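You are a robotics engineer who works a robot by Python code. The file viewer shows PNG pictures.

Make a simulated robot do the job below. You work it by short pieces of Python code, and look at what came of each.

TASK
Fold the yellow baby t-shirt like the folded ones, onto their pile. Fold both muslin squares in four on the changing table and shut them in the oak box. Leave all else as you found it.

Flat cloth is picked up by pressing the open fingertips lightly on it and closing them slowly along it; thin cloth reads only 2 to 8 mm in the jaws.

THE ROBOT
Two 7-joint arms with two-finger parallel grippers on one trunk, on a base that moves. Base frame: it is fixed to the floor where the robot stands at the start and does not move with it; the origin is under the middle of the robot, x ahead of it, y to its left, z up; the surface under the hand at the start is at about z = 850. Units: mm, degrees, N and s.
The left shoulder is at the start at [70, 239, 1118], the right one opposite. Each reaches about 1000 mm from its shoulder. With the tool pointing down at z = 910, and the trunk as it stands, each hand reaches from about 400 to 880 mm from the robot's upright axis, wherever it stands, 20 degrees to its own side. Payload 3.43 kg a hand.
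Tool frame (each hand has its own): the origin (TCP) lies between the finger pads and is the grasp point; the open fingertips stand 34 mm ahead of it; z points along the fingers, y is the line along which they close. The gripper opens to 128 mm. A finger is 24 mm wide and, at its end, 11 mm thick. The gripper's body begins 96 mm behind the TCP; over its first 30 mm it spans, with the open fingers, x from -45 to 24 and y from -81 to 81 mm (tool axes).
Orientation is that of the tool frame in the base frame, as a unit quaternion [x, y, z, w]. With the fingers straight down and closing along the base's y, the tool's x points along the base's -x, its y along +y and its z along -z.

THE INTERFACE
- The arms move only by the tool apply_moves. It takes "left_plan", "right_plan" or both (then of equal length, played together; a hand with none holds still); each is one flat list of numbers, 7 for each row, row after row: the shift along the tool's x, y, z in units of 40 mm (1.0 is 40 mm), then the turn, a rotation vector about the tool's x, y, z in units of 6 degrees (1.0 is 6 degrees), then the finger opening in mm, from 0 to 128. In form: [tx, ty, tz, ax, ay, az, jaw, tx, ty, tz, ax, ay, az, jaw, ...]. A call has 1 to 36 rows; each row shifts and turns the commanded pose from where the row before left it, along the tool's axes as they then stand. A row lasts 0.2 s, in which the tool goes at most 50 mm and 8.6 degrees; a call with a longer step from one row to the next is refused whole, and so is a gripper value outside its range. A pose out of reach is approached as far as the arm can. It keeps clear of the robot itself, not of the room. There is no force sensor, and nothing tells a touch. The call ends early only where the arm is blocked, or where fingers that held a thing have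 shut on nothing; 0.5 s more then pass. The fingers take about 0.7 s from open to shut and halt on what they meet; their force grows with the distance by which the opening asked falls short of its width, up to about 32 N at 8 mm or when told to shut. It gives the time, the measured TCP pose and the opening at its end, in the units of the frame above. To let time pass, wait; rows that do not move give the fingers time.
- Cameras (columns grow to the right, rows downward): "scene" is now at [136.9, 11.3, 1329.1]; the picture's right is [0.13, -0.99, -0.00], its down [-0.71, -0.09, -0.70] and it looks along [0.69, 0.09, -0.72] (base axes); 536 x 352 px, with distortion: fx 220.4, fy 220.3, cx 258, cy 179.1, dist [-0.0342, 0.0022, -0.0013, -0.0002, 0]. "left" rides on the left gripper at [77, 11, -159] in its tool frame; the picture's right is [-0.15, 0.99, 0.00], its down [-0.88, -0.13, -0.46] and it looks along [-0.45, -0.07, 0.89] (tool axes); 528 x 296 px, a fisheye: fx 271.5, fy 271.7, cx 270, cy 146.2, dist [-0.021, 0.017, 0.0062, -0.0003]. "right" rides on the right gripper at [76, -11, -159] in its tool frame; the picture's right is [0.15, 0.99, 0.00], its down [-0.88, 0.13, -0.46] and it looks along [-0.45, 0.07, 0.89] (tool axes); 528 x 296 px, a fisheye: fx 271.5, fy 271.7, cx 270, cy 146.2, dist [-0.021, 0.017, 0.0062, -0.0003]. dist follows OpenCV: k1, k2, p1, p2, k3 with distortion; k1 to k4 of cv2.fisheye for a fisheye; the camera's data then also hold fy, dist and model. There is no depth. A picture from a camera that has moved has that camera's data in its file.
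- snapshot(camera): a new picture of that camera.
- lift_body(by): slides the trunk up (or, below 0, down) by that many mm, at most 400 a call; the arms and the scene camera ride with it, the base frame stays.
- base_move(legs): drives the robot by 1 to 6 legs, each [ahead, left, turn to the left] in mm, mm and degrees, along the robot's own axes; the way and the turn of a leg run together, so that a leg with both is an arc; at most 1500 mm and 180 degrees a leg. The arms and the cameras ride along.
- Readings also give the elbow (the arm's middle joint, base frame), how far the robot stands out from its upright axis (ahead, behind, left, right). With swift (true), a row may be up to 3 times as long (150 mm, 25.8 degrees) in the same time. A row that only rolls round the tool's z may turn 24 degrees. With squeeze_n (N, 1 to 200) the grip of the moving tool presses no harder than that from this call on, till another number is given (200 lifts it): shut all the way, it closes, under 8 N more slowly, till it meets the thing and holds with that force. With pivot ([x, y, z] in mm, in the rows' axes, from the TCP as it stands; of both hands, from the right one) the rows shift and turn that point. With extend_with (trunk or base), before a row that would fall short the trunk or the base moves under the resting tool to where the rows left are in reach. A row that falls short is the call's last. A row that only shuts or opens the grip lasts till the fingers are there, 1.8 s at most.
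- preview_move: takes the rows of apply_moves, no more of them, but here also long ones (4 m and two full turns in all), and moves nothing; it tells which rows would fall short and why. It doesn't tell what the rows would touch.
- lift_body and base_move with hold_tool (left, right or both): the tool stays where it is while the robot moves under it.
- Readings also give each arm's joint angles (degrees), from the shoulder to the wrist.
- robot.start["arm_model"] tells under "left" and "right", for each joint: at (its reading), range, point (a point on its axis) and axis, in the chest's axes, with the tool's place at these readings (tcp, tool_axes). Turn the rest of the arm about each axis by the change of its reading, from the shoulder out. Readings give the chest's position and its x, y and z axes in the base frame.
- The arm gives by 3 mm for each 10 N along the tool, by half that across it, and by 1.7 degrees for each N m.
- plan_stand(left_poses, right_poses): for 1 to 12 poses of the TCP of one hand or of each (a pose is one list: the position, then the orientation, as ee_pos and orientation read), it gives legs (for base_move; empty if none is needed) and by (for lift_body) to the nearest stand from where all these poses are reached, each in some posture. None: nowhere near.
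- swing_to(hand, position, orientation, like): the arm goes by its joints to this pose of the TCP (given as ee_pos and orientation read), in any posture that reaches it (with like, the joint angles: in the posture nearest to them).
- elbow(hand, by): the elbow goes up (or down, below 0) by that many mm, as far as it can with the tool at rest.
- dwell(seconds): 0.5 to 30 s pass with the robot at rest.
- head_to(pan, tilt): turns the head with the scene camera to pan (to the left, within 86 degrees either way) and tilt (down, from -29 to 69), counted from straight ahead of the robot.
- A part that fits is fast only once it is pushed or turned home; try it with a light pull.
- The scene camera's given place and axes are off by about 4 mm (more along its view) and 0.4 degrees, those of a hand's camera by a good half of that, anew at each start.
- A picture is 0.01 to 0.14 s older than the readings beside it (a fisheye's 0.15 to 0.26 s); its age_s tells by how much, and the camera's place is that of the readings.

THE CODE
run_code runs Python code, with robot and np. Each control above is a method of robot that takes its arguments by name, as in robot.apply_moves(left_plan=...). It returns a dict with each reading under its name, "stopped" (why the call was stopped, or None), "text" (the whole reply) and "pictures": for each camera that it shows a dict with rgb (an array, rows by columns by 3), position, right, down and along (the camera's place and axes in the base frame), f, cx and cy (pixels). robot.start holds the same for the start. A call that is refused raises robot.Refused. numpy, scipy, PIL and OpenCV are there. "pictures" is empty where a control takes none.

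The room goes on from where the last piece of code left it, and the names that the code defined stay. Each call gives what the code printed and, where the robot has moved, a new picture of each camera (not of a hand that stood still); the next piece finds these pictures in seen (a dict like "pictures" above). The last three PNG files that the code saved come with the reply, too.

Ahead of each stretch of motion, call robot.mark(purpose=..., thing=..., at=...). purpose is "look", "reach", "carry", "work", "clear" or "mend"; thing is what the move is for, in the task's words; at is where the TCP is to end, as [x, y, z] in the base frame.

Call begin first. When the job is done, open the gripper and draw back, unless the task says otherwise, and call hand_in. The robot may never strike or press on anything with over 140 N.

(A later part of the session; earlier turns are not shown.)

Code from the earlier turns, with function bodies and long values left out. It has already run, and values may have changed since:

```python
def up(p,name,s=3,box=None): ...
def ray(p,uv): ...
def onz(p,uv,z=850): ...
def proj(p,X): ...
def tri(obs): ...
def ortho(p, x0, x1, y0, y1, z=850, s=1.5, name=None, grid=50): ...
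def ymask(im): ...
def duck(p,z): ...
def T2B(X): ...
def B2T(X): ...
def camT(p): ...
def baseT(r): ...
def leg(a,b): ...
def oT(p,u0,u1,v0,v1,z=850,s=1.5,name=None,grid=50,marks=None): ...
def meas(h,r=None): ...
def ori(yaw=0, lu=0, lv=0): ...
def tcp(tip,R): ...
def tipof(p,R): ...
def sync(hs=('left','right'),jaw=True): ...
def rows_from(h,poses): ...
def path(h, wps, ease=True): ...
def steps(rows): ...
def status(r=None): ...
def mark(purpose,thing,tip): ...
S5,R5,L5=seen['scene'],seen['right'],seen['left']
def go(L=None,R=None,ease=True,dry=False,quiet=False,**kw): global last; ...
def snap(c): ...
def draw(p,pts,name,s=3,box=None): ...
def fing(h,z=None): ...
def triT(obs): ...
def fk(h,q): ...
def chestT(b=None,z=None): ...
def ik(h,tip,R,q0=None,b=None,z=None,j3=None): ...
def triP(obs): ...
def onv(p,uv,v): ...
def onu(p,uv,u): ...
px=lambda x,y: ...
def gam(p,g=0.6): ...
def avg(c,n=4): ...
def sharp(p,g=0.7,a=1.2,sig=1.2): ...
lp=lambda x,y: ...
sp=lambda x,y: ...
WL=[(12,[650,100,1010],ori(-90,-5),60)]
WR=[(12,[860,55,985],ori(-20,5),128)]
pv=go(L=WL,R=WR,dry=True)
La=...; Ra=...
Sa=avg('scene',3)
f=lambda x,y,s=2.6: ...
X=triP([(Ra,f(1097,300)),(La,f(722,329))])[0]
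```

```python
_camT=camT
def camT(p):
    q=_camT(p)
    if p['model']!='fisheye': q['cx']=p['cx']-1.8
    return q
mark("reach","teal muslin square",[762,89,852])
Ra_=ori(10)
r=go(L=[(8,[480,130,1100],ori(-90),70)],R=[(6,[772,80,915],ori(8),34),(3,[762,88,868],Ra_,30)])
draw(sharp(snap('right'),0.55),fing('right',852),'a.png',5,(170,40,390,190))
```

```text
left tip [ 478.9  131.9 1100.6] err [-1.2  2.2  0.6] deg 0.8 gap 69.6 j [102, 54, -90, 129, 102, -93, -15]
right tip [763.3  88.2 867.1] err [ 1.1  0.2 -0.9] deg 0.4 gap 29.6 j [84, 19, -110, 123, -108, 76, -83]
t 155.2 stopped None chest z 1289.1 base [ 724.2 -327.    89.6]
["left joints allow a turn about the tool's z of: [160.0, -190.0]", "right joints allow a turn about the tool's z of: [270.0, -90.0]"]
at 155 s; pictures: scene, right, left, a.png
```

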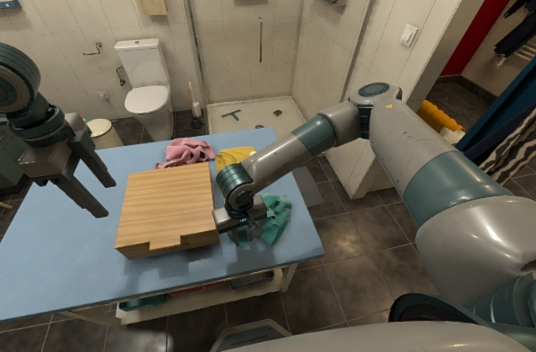

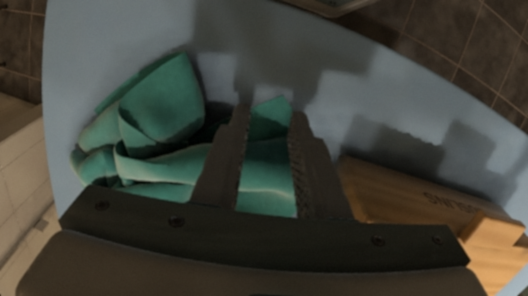

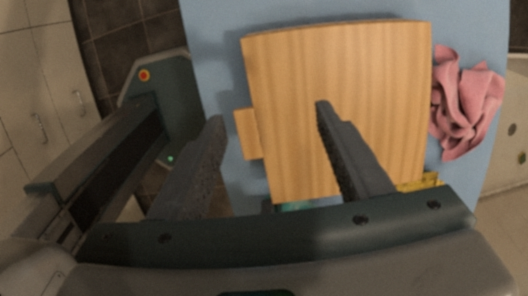

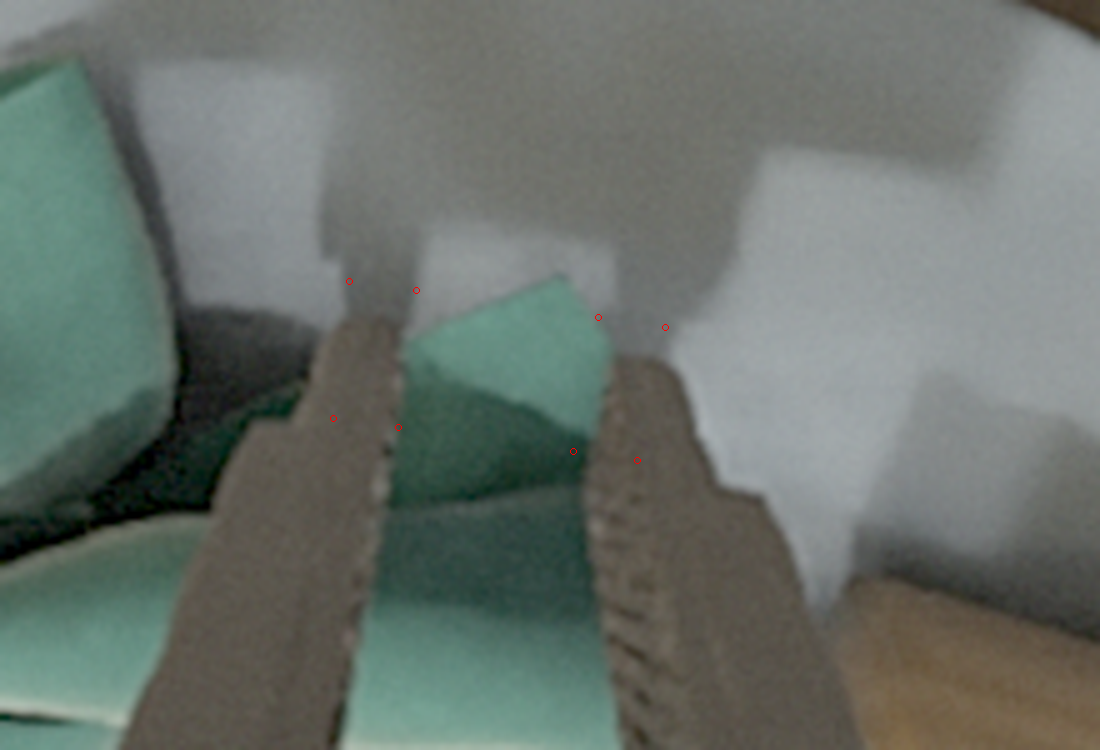

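```python
r=go(R=[(3,[758.5,88,850.5],None,None),(1,None,None,None)])
r=go(R=[(4,None,None,0)])
draw(sharp(snap('right'),0.55),[],'a.png',5,(170,40,390,190))
```

```text
left tip [ 478.9  131.3 1100.8] err [-1.2  1.6  0.8] deg 0.7 gap 69.6 j [102, 54, -90, 129, 102, -93, -15]
right tip [759.   87.6 851.9] err [ 0.2 -0.4  1.4] deg 0.5 gap 29.6 j [82, 19, -110, 122, -109, 76, -83]
t 156.2 stopped None chest z 1289.2 base [ 724.3 -327.    89.6]
["right joints allow a turn about the tool's z of: [270.0, -100.0]"]
left tip [ 478.7  131.6 1100.6] err [-1.5  1.9  0.6] deg 0.8 gap 69.6 j [102, 54, -90, 129, 102, -93, -15]
right tip [758.7  87.9 852. ] err [ 0.2 -0.1  1.5] deg 0.1 gap 0.0 j [82, 19, -110, 122, -109, 75, -83]
t 162.4 stopped None chest z 1289.1 base [ 724.2 -327.    89.6]
["right joints allow a turn about the tool's z of: [270.0, -100.0]"]
at 162 s; pictures: scene, right, a.png
```

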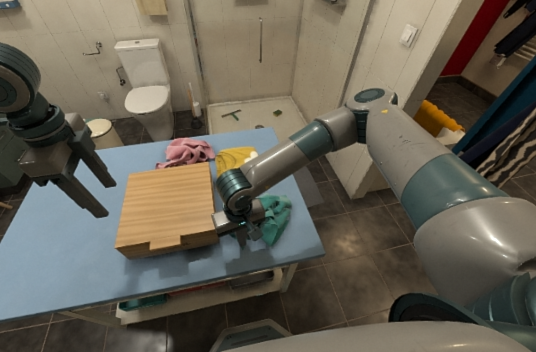

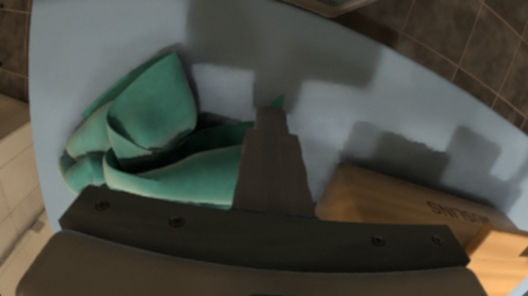

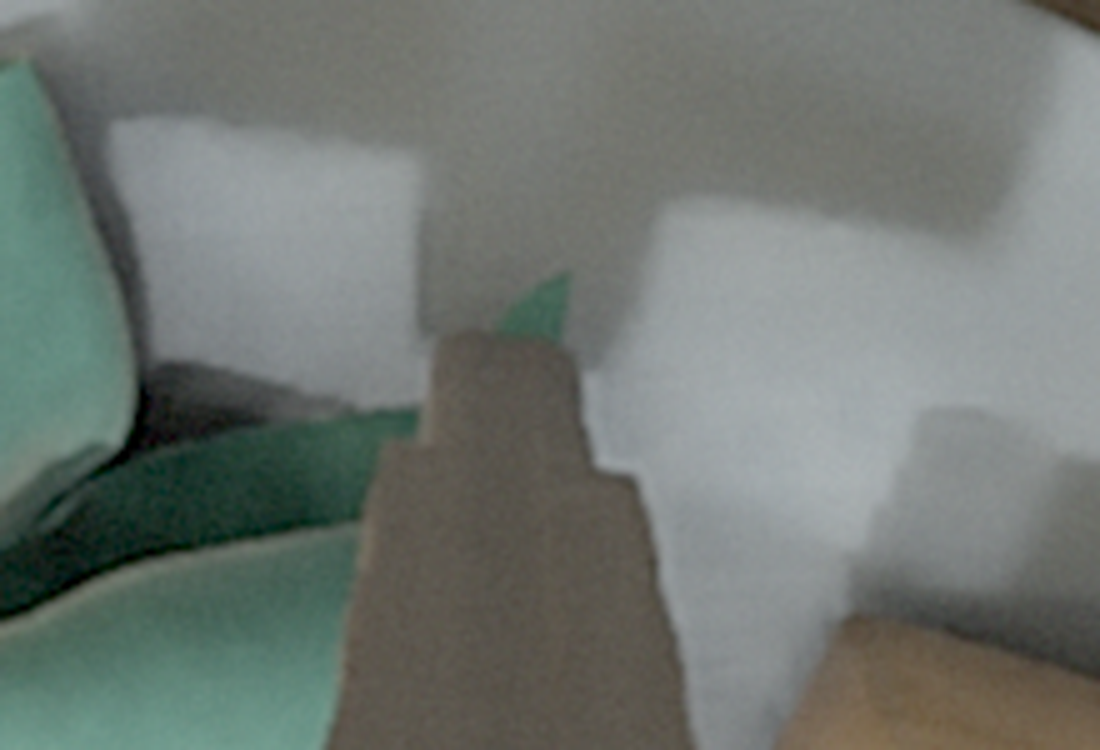

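```python
mark("carry","teal muslin square",[760,90,1450])
r=go(R=[(4,[760,85,930],None,0)])
draw(sharp(snap('right'),0.55),[],'a.png',2.5)
up(sharp(snap('scene')),'b.png',8,(190,160,320,270))
```

```text
left tip [ 478.6  131.7 1100.6] err [-1.5  2.   0.6] deg 0.8 gap 69.6 j [102, 54, -90, 129, 102, -93, -15]
right tip [760.4  84.5 929.1] err [ 0.2 -0.4 -0.9] deg 0.3 gap 0.0 j [89, 20, -105, 127, -100, 78, -82]
t 163.8 stopped None chest z 1288.7 base [ 724.2 -327.    89.6]
["right joints allow a turn about the tool's z of: [260.0, -90.0]"]
at 164 s; pictures: scene, right, a.png, b.png
```

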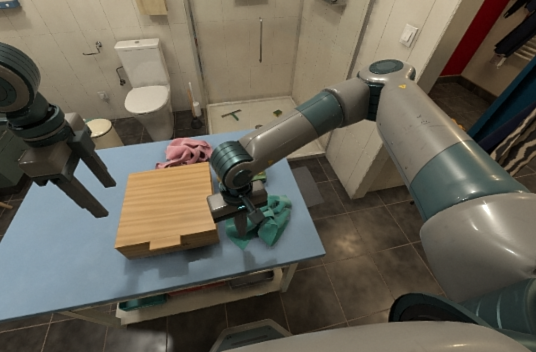

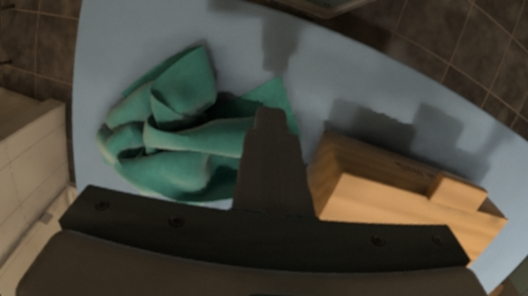

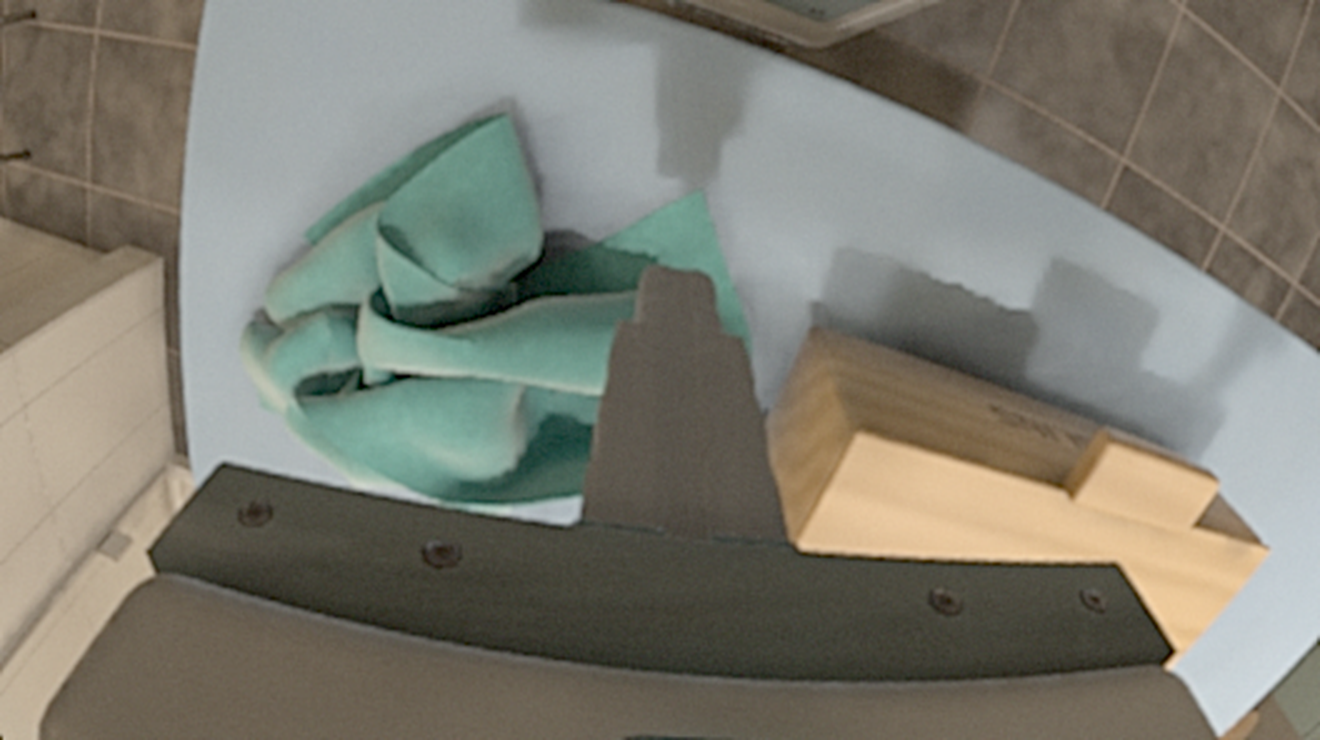

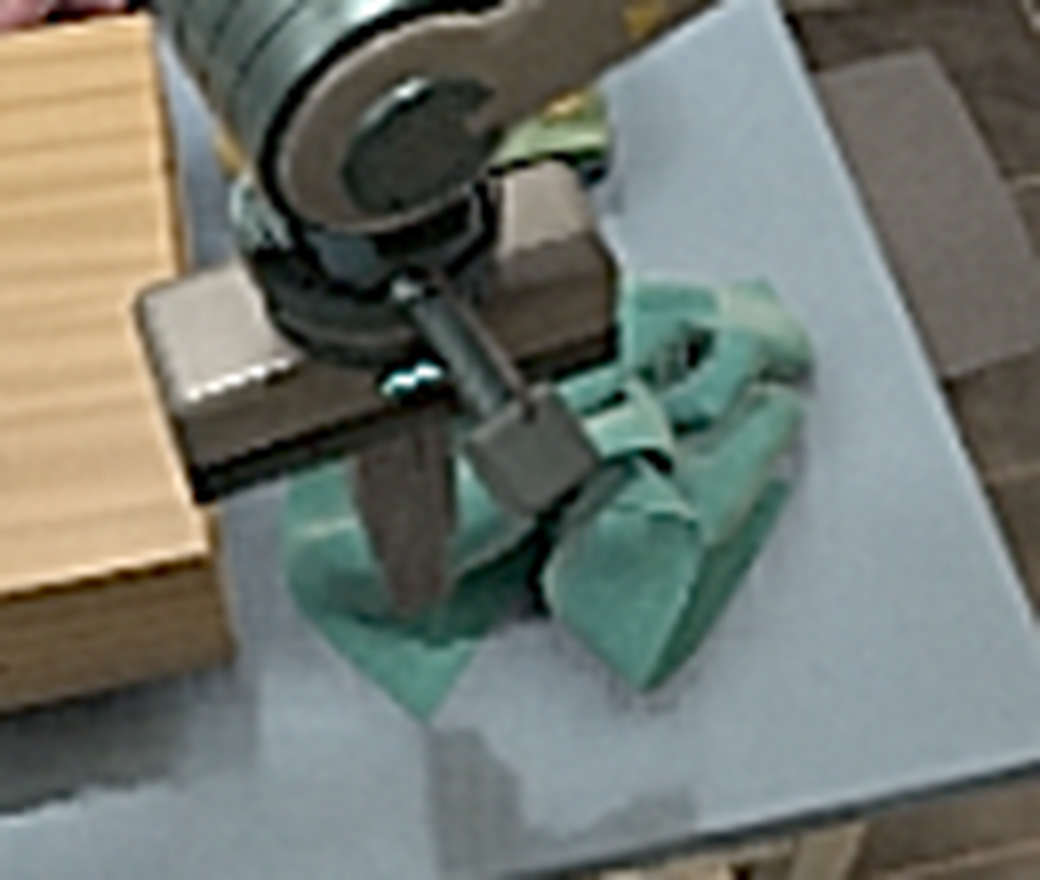

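```python
Ra=avg('right',3)
oT(sharp(Ra,0.55),690,860,30,170,z=852,s=7,name='a.png',grid=10)
print(camT(Ra)['position'])
```

```text
[ 783.33702776   10.99003847 1122.9       ]
at 164 s; pictures: a.png
```

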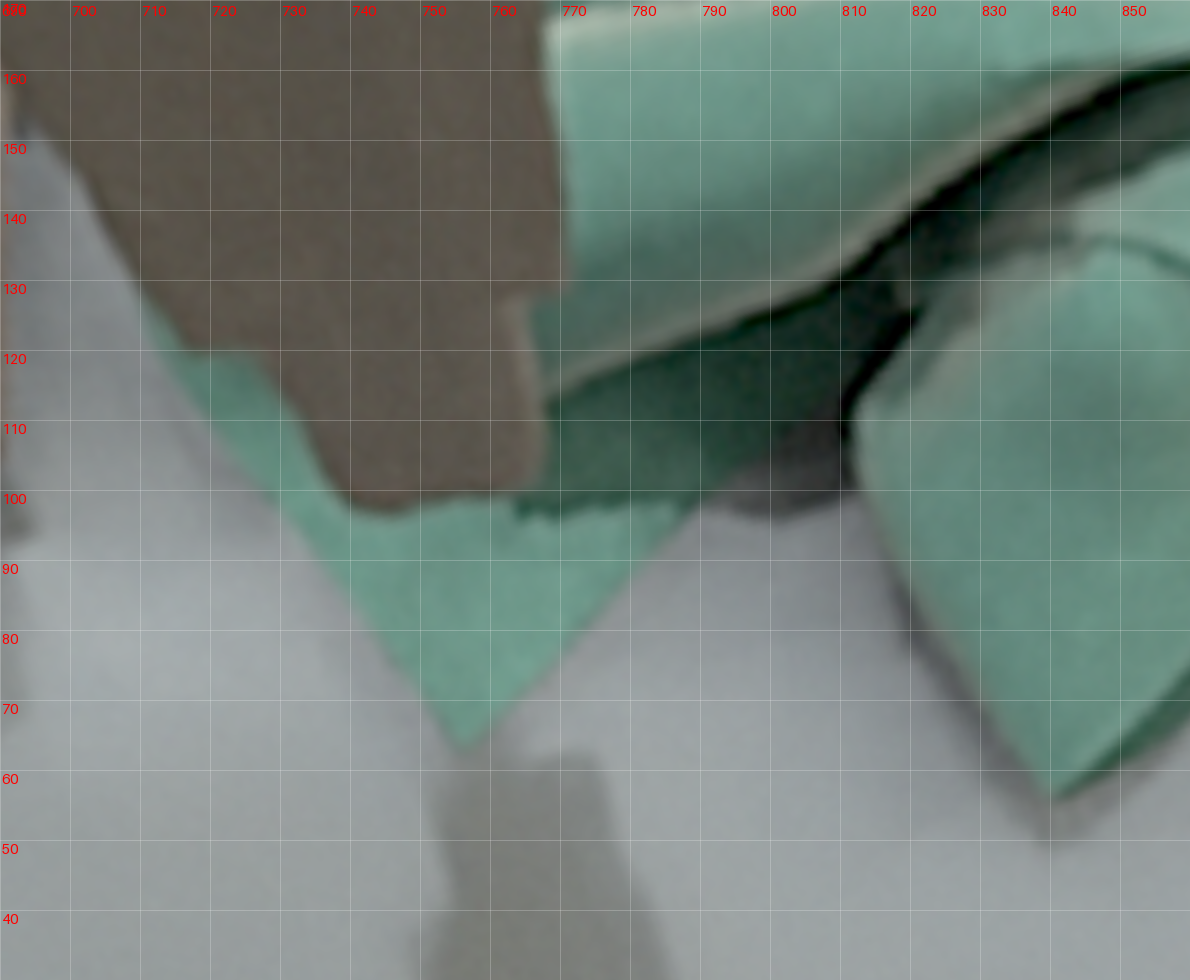

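```python
mark("mend","teal muslin square",[758,96,852])
r=go(R=[(4,[758,94,885],ori(0),46),(3,[758,96,850],None,None),(1,None,None,None)])
r=go(R=[(7,None,None,0),(1,None,None,0)])
draw(sharp(snap('right'),0.55),[],'a.png',5,(170,40,390,190))
```

```text
left tip [ 478.9  131.1 1100.8] err [-1.3  1.4  0.8] deg 0.7 gap 69.6 j [102, 54, -90, 129, 102, -93, -15]
right tip [758.5  96.1 851.8] err [0.5 0.  1.8] deg 0.2 gap 45.9 j [82, 19, -110, 121, -109, 75, -75]
t 165.6 stopped None chest z 1288.9 base [ 724.3 -327.    89.6]
["right joints allow a turn about the tool's z of: [260.0, -100.0]"]
left tip [ 478.7  131.6 1100.6] err [-1.5  1.8  0.6] deg 0.7 gap 69.6 j [102, 54, -90, 129, 102, -93, -15]
right tip [758.6  96.  851.8] err [ 0.6 -0.3  1.8] deg 0.5 gap 2.6 j [82, 19, -110, 121, -109, 75, -74]
t 167.8 stopped None chest z 1288.8 base [ 724.2 -327.    89.6]
["right joints allow a turn about the tool's z of: [260.0, -100.0]"]
at 168 s; pictures: scene, right, a.png
```

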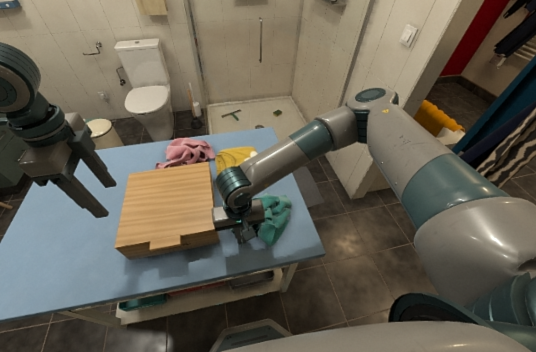

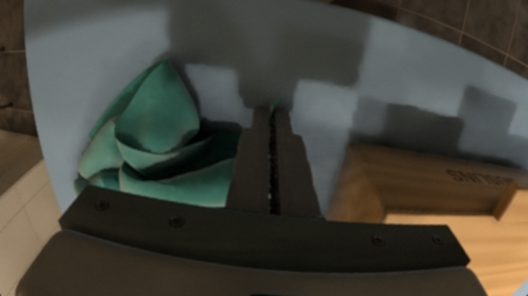

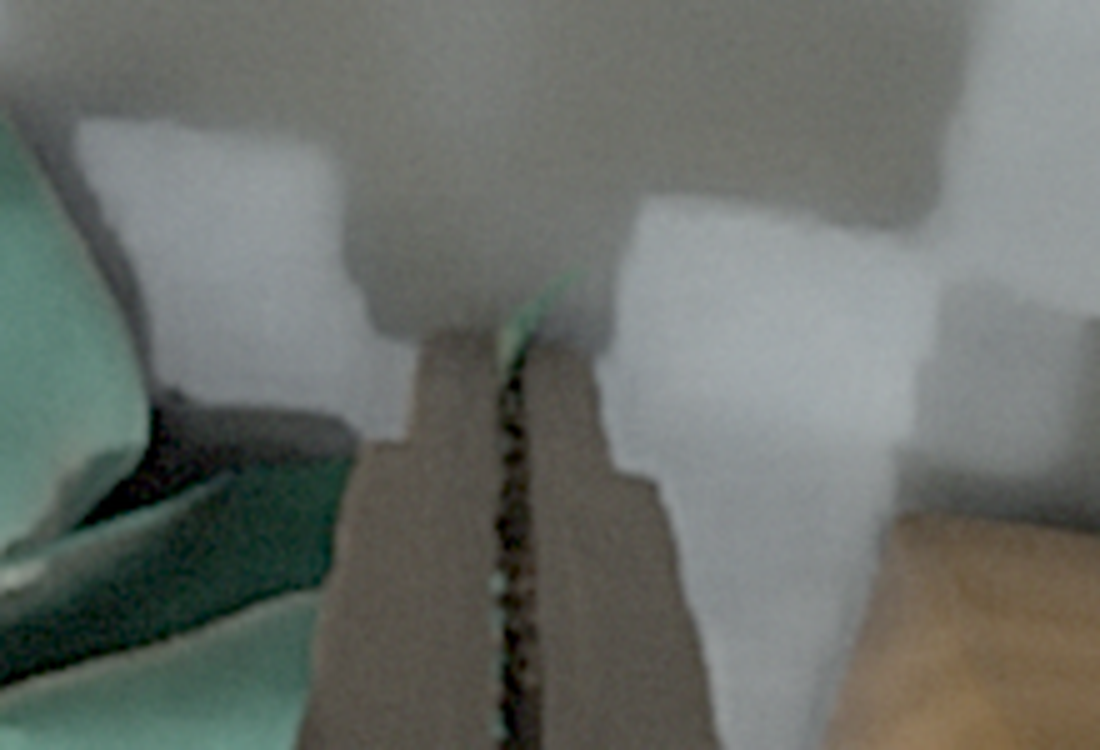

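```python
mark("carry","teal muslin square",[800,150,1480])
W=[(4,[775,110,950],ori(-15,0),0),(14,[800,150,1350],ori(-90,60),0)]
pv=go(R=W,dry=True)
if 'every row' in pv['text']:
    r=go(R=W)
    if r['right_finger_gap']>1:
        last=robot.lift_body(by=130); sync(); status()
    up(sharp(snap('scene')),'a.png',3)
```

```text
[(np.float64(37.6), np.float64(6.7), 18)] 1.0
every row is in reach
left tip [ 480.1  131.6 1100.9] err [-0.1  1.9  0.9] deg 0.8 gap 69.6 j [103, 54, -91, 129, 102, -92, -15]
right tip [ 800.1  149.3 1349.2] err [ 0.1 -0.7 -0.7] deg 0.2 gap 2.6 j [103, 56, -74, 118, -44, 55, -27]
t 172.0 stopped None chest z 1289.3 base [ 724.2 -327.    89.6]
["right joints allow a turn about the tool's z of: [250.0, -160.0]"]
left tip [ 479.9  131.8 1229.5] err [0. 0. 0.] deg 0.0 gap 69.6 j [102, 54, -91, 129, 102, -92, -15]
right tip [ 800.3  150.8 1478.7] err [0. 0. 0.] deg 0.0 gap 2.6 j [104, 56, -74, 118, -44, 55, -28]
t 174.4 stopped None chest z 1419.7 base [ 724.2 -327.    89.6]
at 175 s; pictures: scene, right, left, a.png
```

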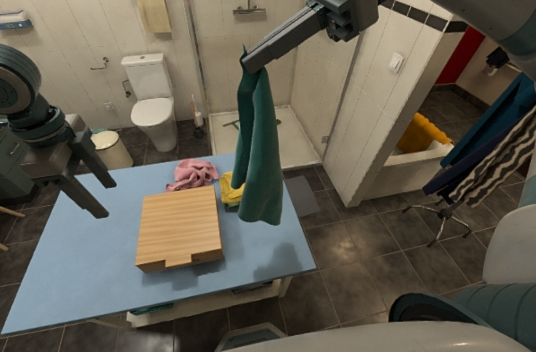

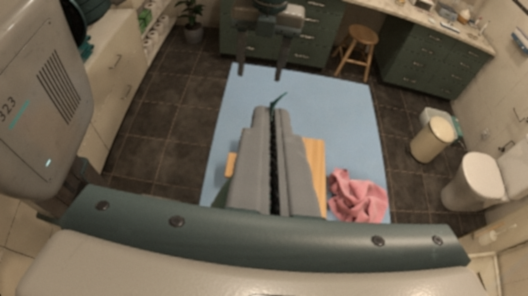

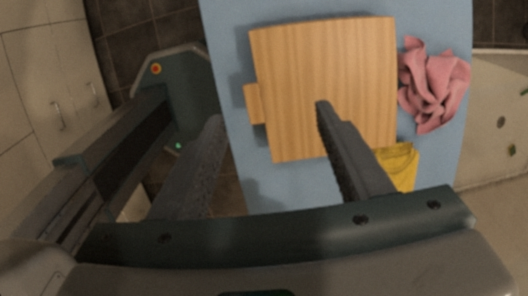

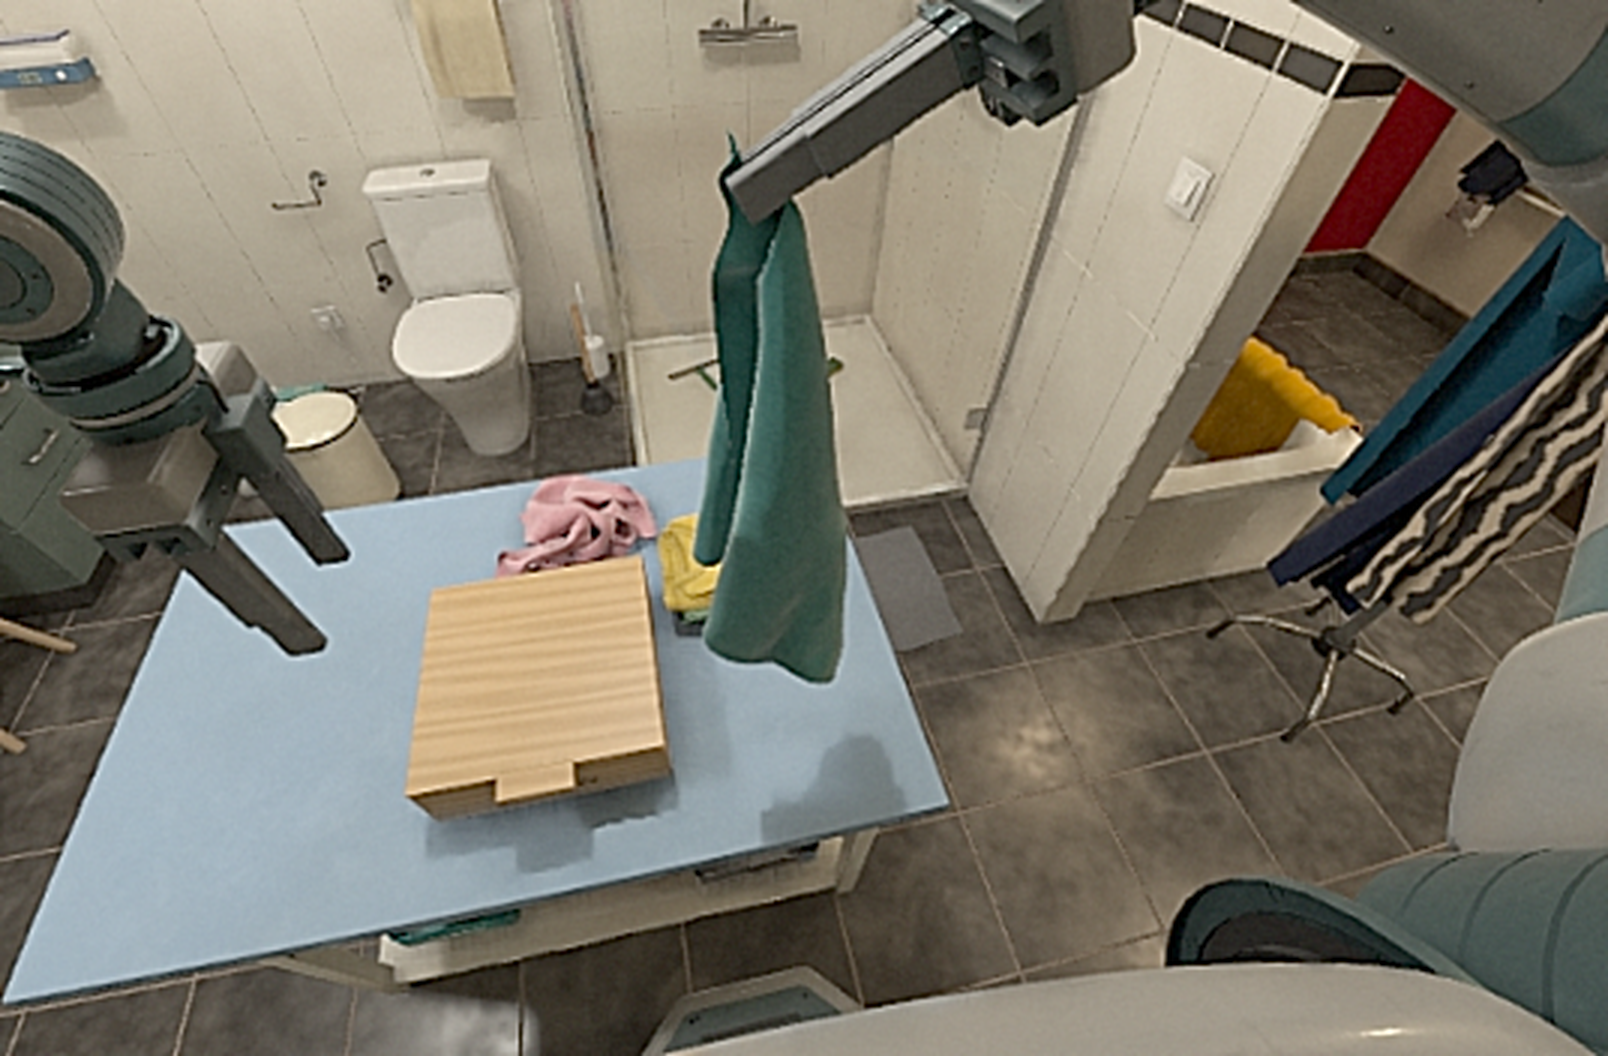

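```python
Sa=avg('scene',4)
for v in (100,150,200): print(v,onv(Sa,[(274,227),(238,218),(235,187)],v))
up(sharp(Sa,0.55),'a.png',6,(200,30,320,250))
```

```text
100 [[ 863.9  100.  1016. ]
 [ 758.8  100.  1109.4]
 [ 760.7  100.  1243.4]]
150 [[ 884.1  150.   914.1]
 [ 761.4  150.  1023.1]
 [ 763.6  150.  1179.6]]
200 [[ 904.3  200.   812.2]
 [ 764.   200.   936.8]
 [ 766.5  200.  1115.7]]
at 178 s; pictures: a.png
```

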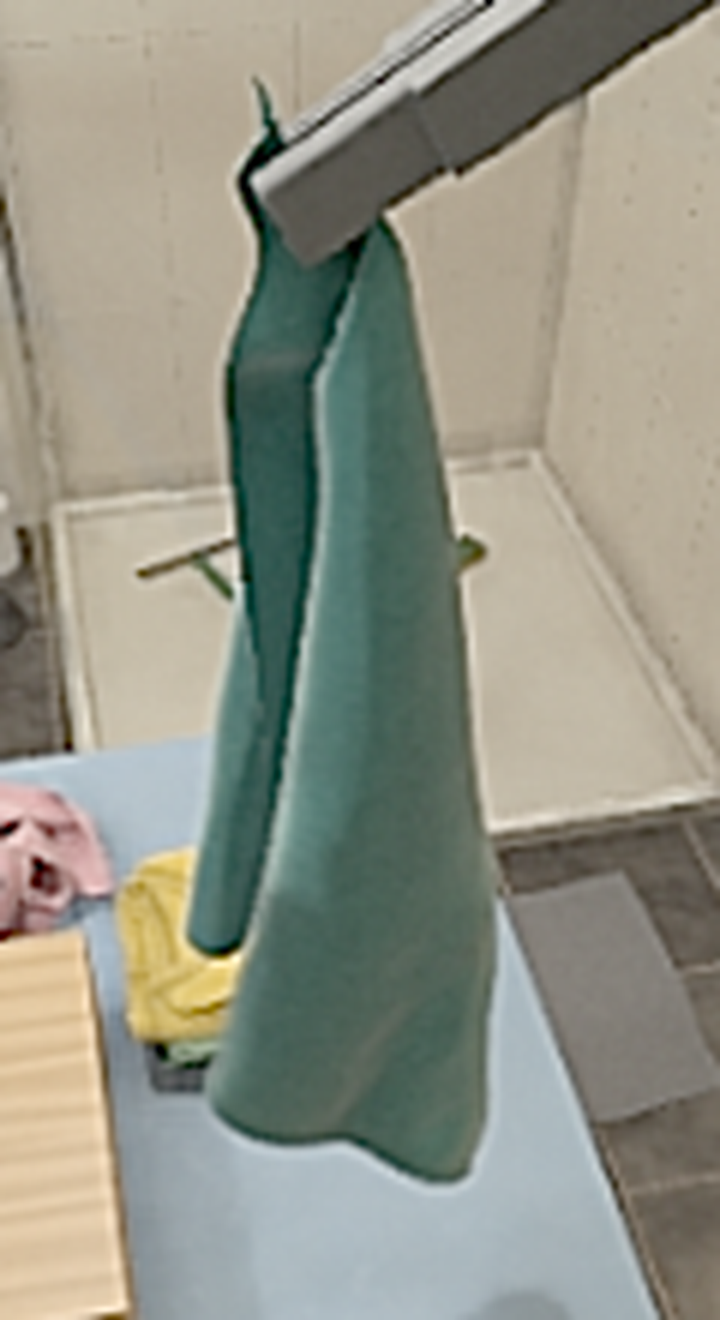

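```python
mark("carry","teal muslin square",[300,150,1520])
WL=[(9,[560,150,1090],ori(-90,-60),70)]; WR=[(9,[810,160,1520],None,0)]
pv=go(L=WL,R=WR,dry=True)
if 'every row' in pv['text']:
    r=go(L=WL,R=WR)
    b=baseT(last)
    last=robot.base_move(legs=[leg(b,[215,-345,90])]); sync(); status()
    La=avg('left',3); Sa=avg('scene',3)
    up(sharp(La,0.55),'a.png',2.8); up(sharp(Sa,0.55),'b.png',5,(130,0,380,280))
```

```text
[(np.float64(23.7), np.float64(6.6), 9), (np.float64(6.3), np.float64(0.0), 9)] 1.0
every row is in reach
left tip [ 559.   150.4 1090.8] err [-1.1  0.2  0.7] deg 0.5 gap 69.6 j [59, 68, -83, 114, 131, -40, -78]
right tip [ 809.1  159.  1520.7] err [-1.  -1.1  0.7] deg 0.2 gap 2.6 j [107, 55, -72, 112, -41, 60, -28]
t 180.7 stopped None chest z 1418.5 base [ 724.2 -327.    89.6]
["left joints allow a turn about the tool's z of: [100.0, -270.0]", "right joints allow a turn about the tool's z of: [250.0, -170.0]"]
left tip [  56.3  134.1 1090.7] err [0. 0. 0.] deg 0.0 gap 69.6 j [59, 68, -83, 114, 131, -40, -78]
right tip [ 306.3  142.  1520.6] err [0. 0. 0.] deg 0.0 gap 2.6 j [107, 55, -72, 112, -42, 60, -28]
t 184.4 stopped None chest z 1418.5 base [ 219.8 -347.9   89.5]
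at 186 s; pictures: scene, right, left, a.png, b.png
```

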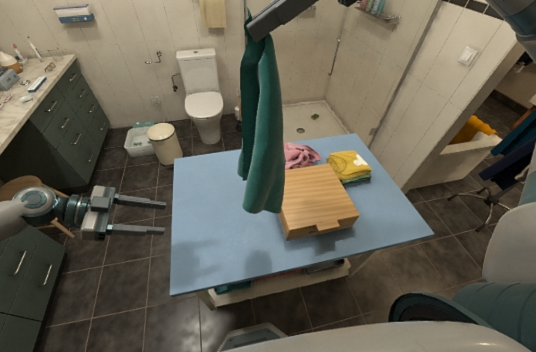

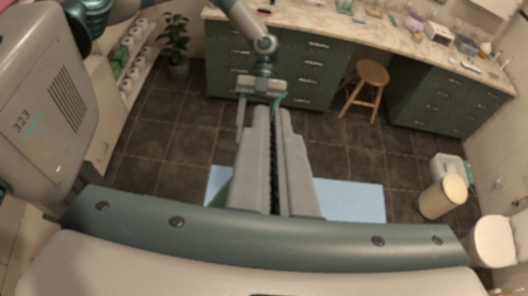

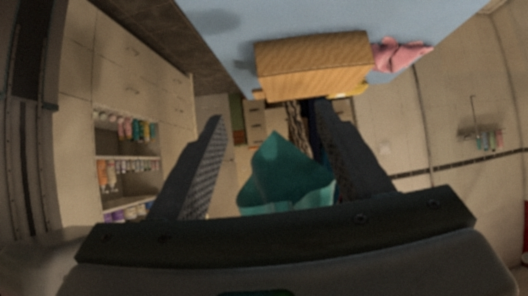

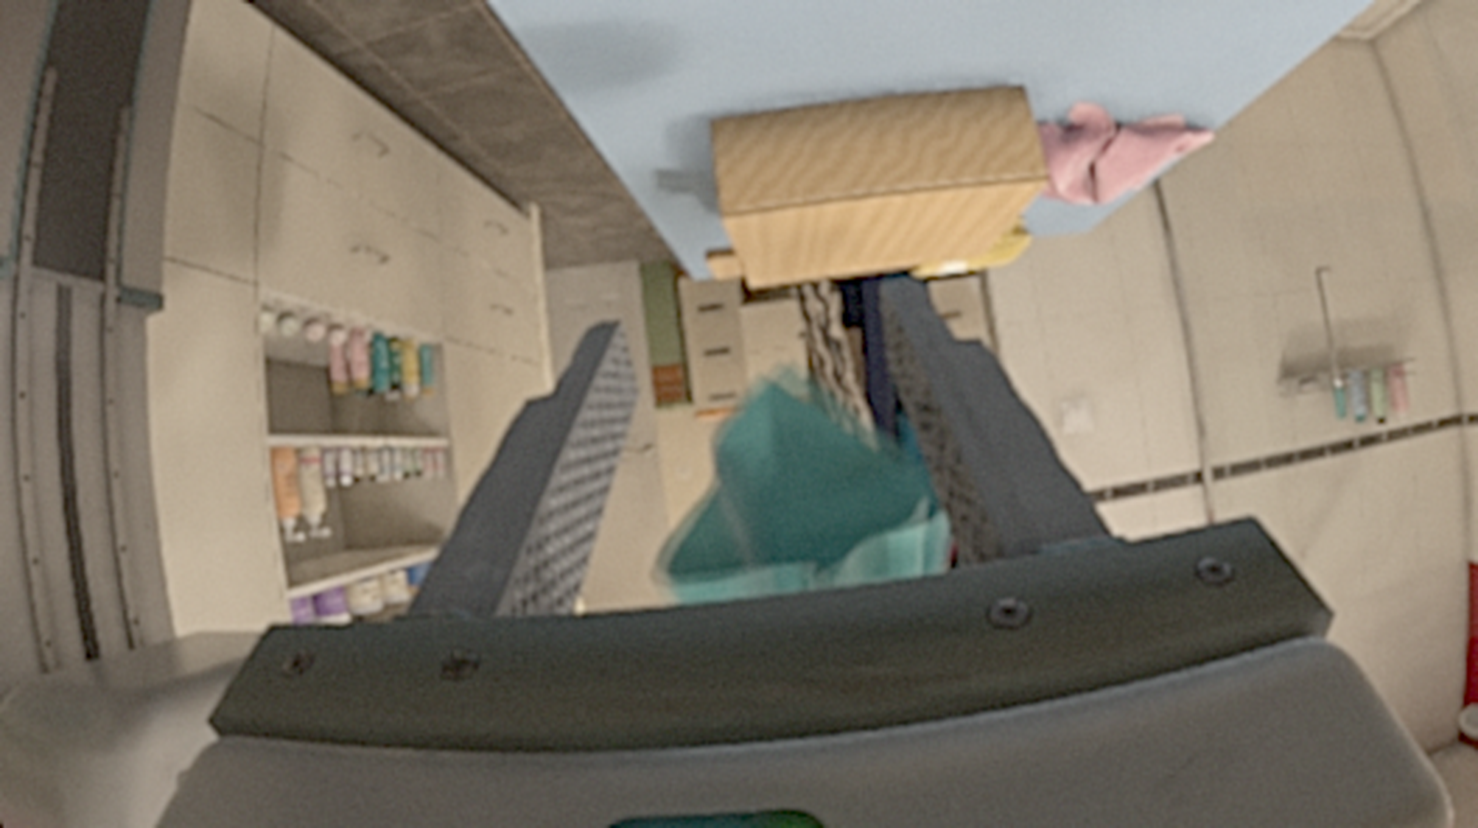

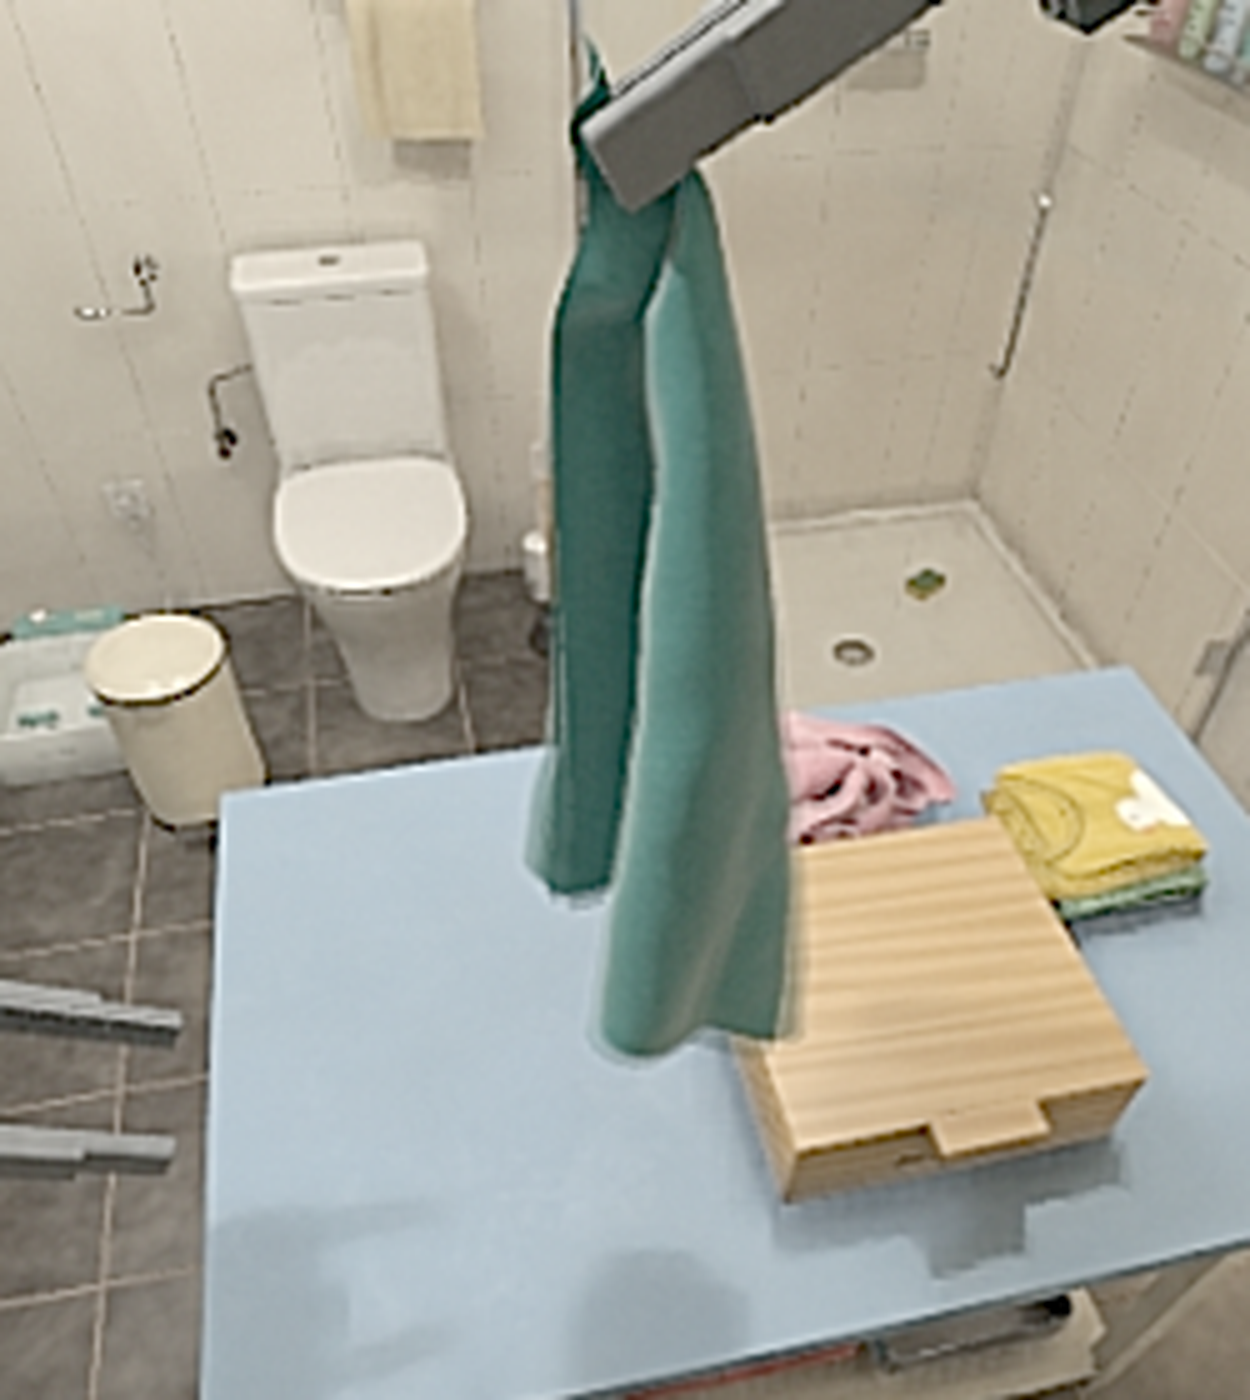

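```python
import time
time.sleep(1.5)
La=snap('left'); Sa=snap('scene')
print(camT(La)['position'],camT(Sa)['position'])
print('lowest corner',onu(La,[(274,131)],330),onu(La,[(274,131)],370))
print('rim',onu(La,[(238,203),(335,185),(290,205)],280))
up(sharp(La,0.5),'a.png',7,(200,100,380,230)); up(sharp(Sa,0.5),'b.png',8,(215,100,315,230))
```

```text
[-147.74749881  144.38225859 1121.2       ] [ 239.8513446  -215.82266445 1623.6       ]
lowest corner [[ 330.   124.4 1068.8]] [[ 370.   122.8 1064.5]]
rim [[ 280.    53.9 1181.3]
 [ 280.   211.6 1172.2]
 [ 280.   136.5 1194.1]]
at 189 s; pictures: a.png, b.png
```

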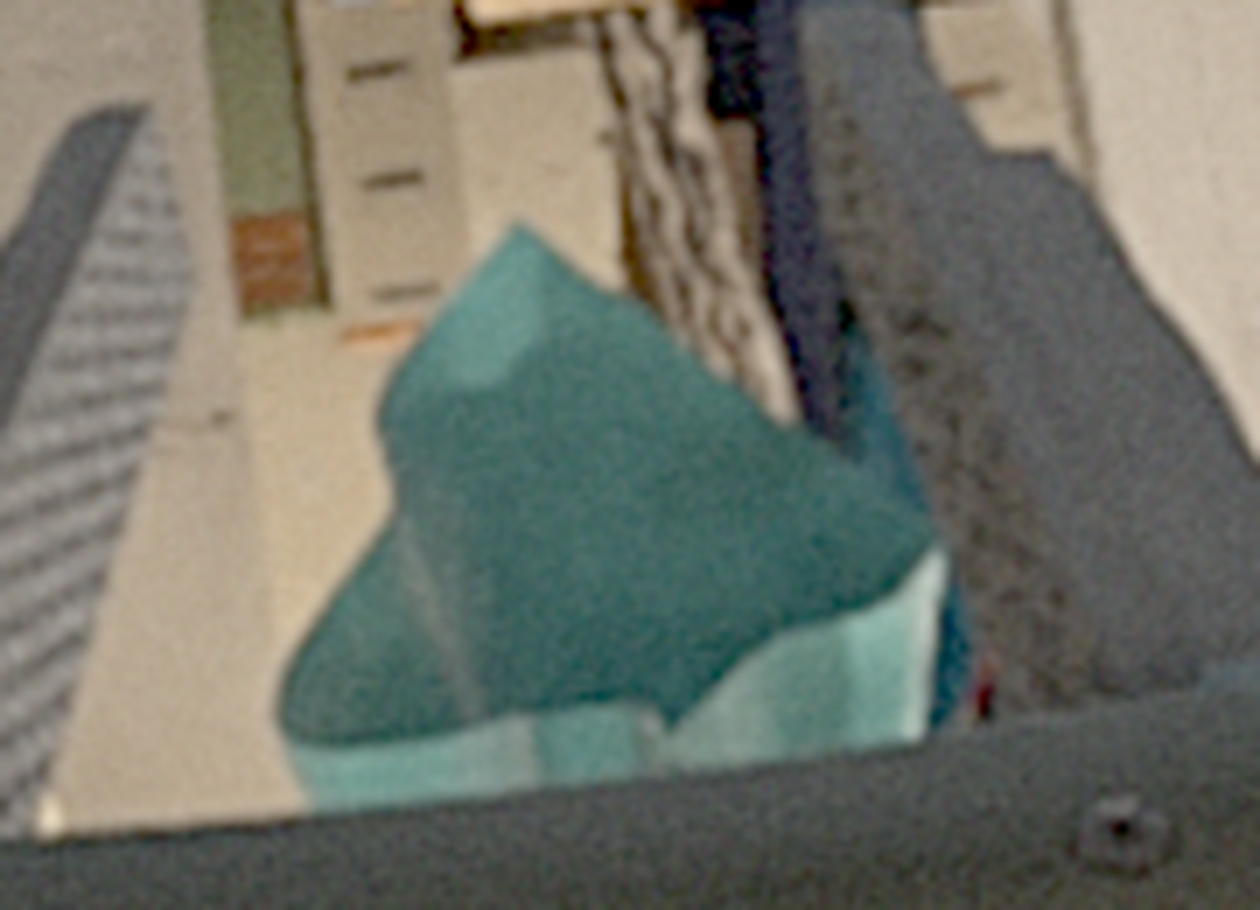

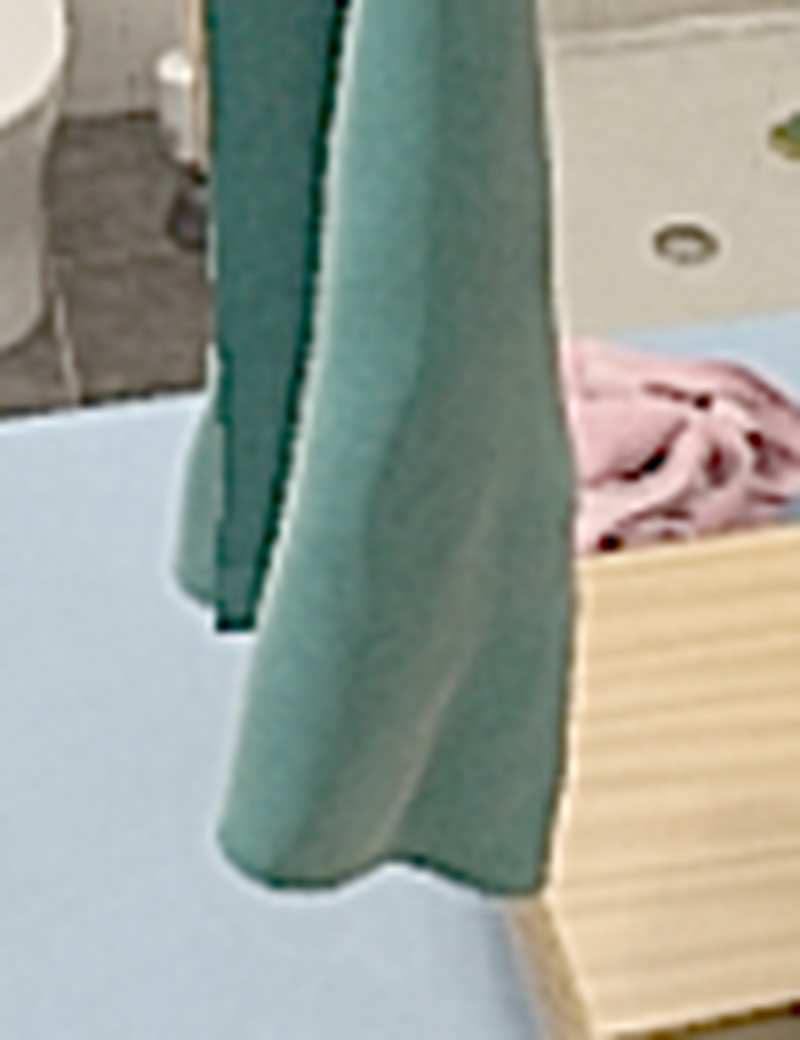

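```python
print(triP([(La,(200+668/7-.5,100+725/7-.5)),(Sa,(215+217/8-.5,100+631/8-.5))]))
mark("reach","teal muslin square",[290,145,1210])
WL=[(8,[180,145,1205],ori(-90,-72),50)]
pv=go(L=WL,dry=True)
if 'every row' in pv['text']:
    r=go(L=WL); time.sleep(1)
    La=snap('left'); Sa=snap('scene')
    up(sharp(La,0.5),'a.png',5,(150,20,400,230)); up(sharp(Sa,0.5),'b.png',7,(165,100,315,230))
```

```text
(array([ 281.1,  145. , 1192.6]), [array([0.3, 0.2]), array([0.1, 0.2])])
[(np.float64(26.2), np.float64(1.5), 8)] 1.0
every row is in reach
left tip [ 179.4  144.4 1205.2] err [-0.6 -0.6  0.3] deg 0.2 gap 49.6 j [65, 58, -80, 121, 131, -31, -63]
right tip [ 307.8  142.  1520.5] err [ 1.6  0.1 -0.1] deg 0.1 gap 2.6 j [106, 55, -72, 112, -42, 60, -28]
t 191.4 stopped None chest z 1418.9 base [ 219.8 -347.9   89.5]
["left joints allow a turn about the tool's z of: [120.0, -260.0]"]
at 191 s; pictures: scene, left, a.png, b.png
```

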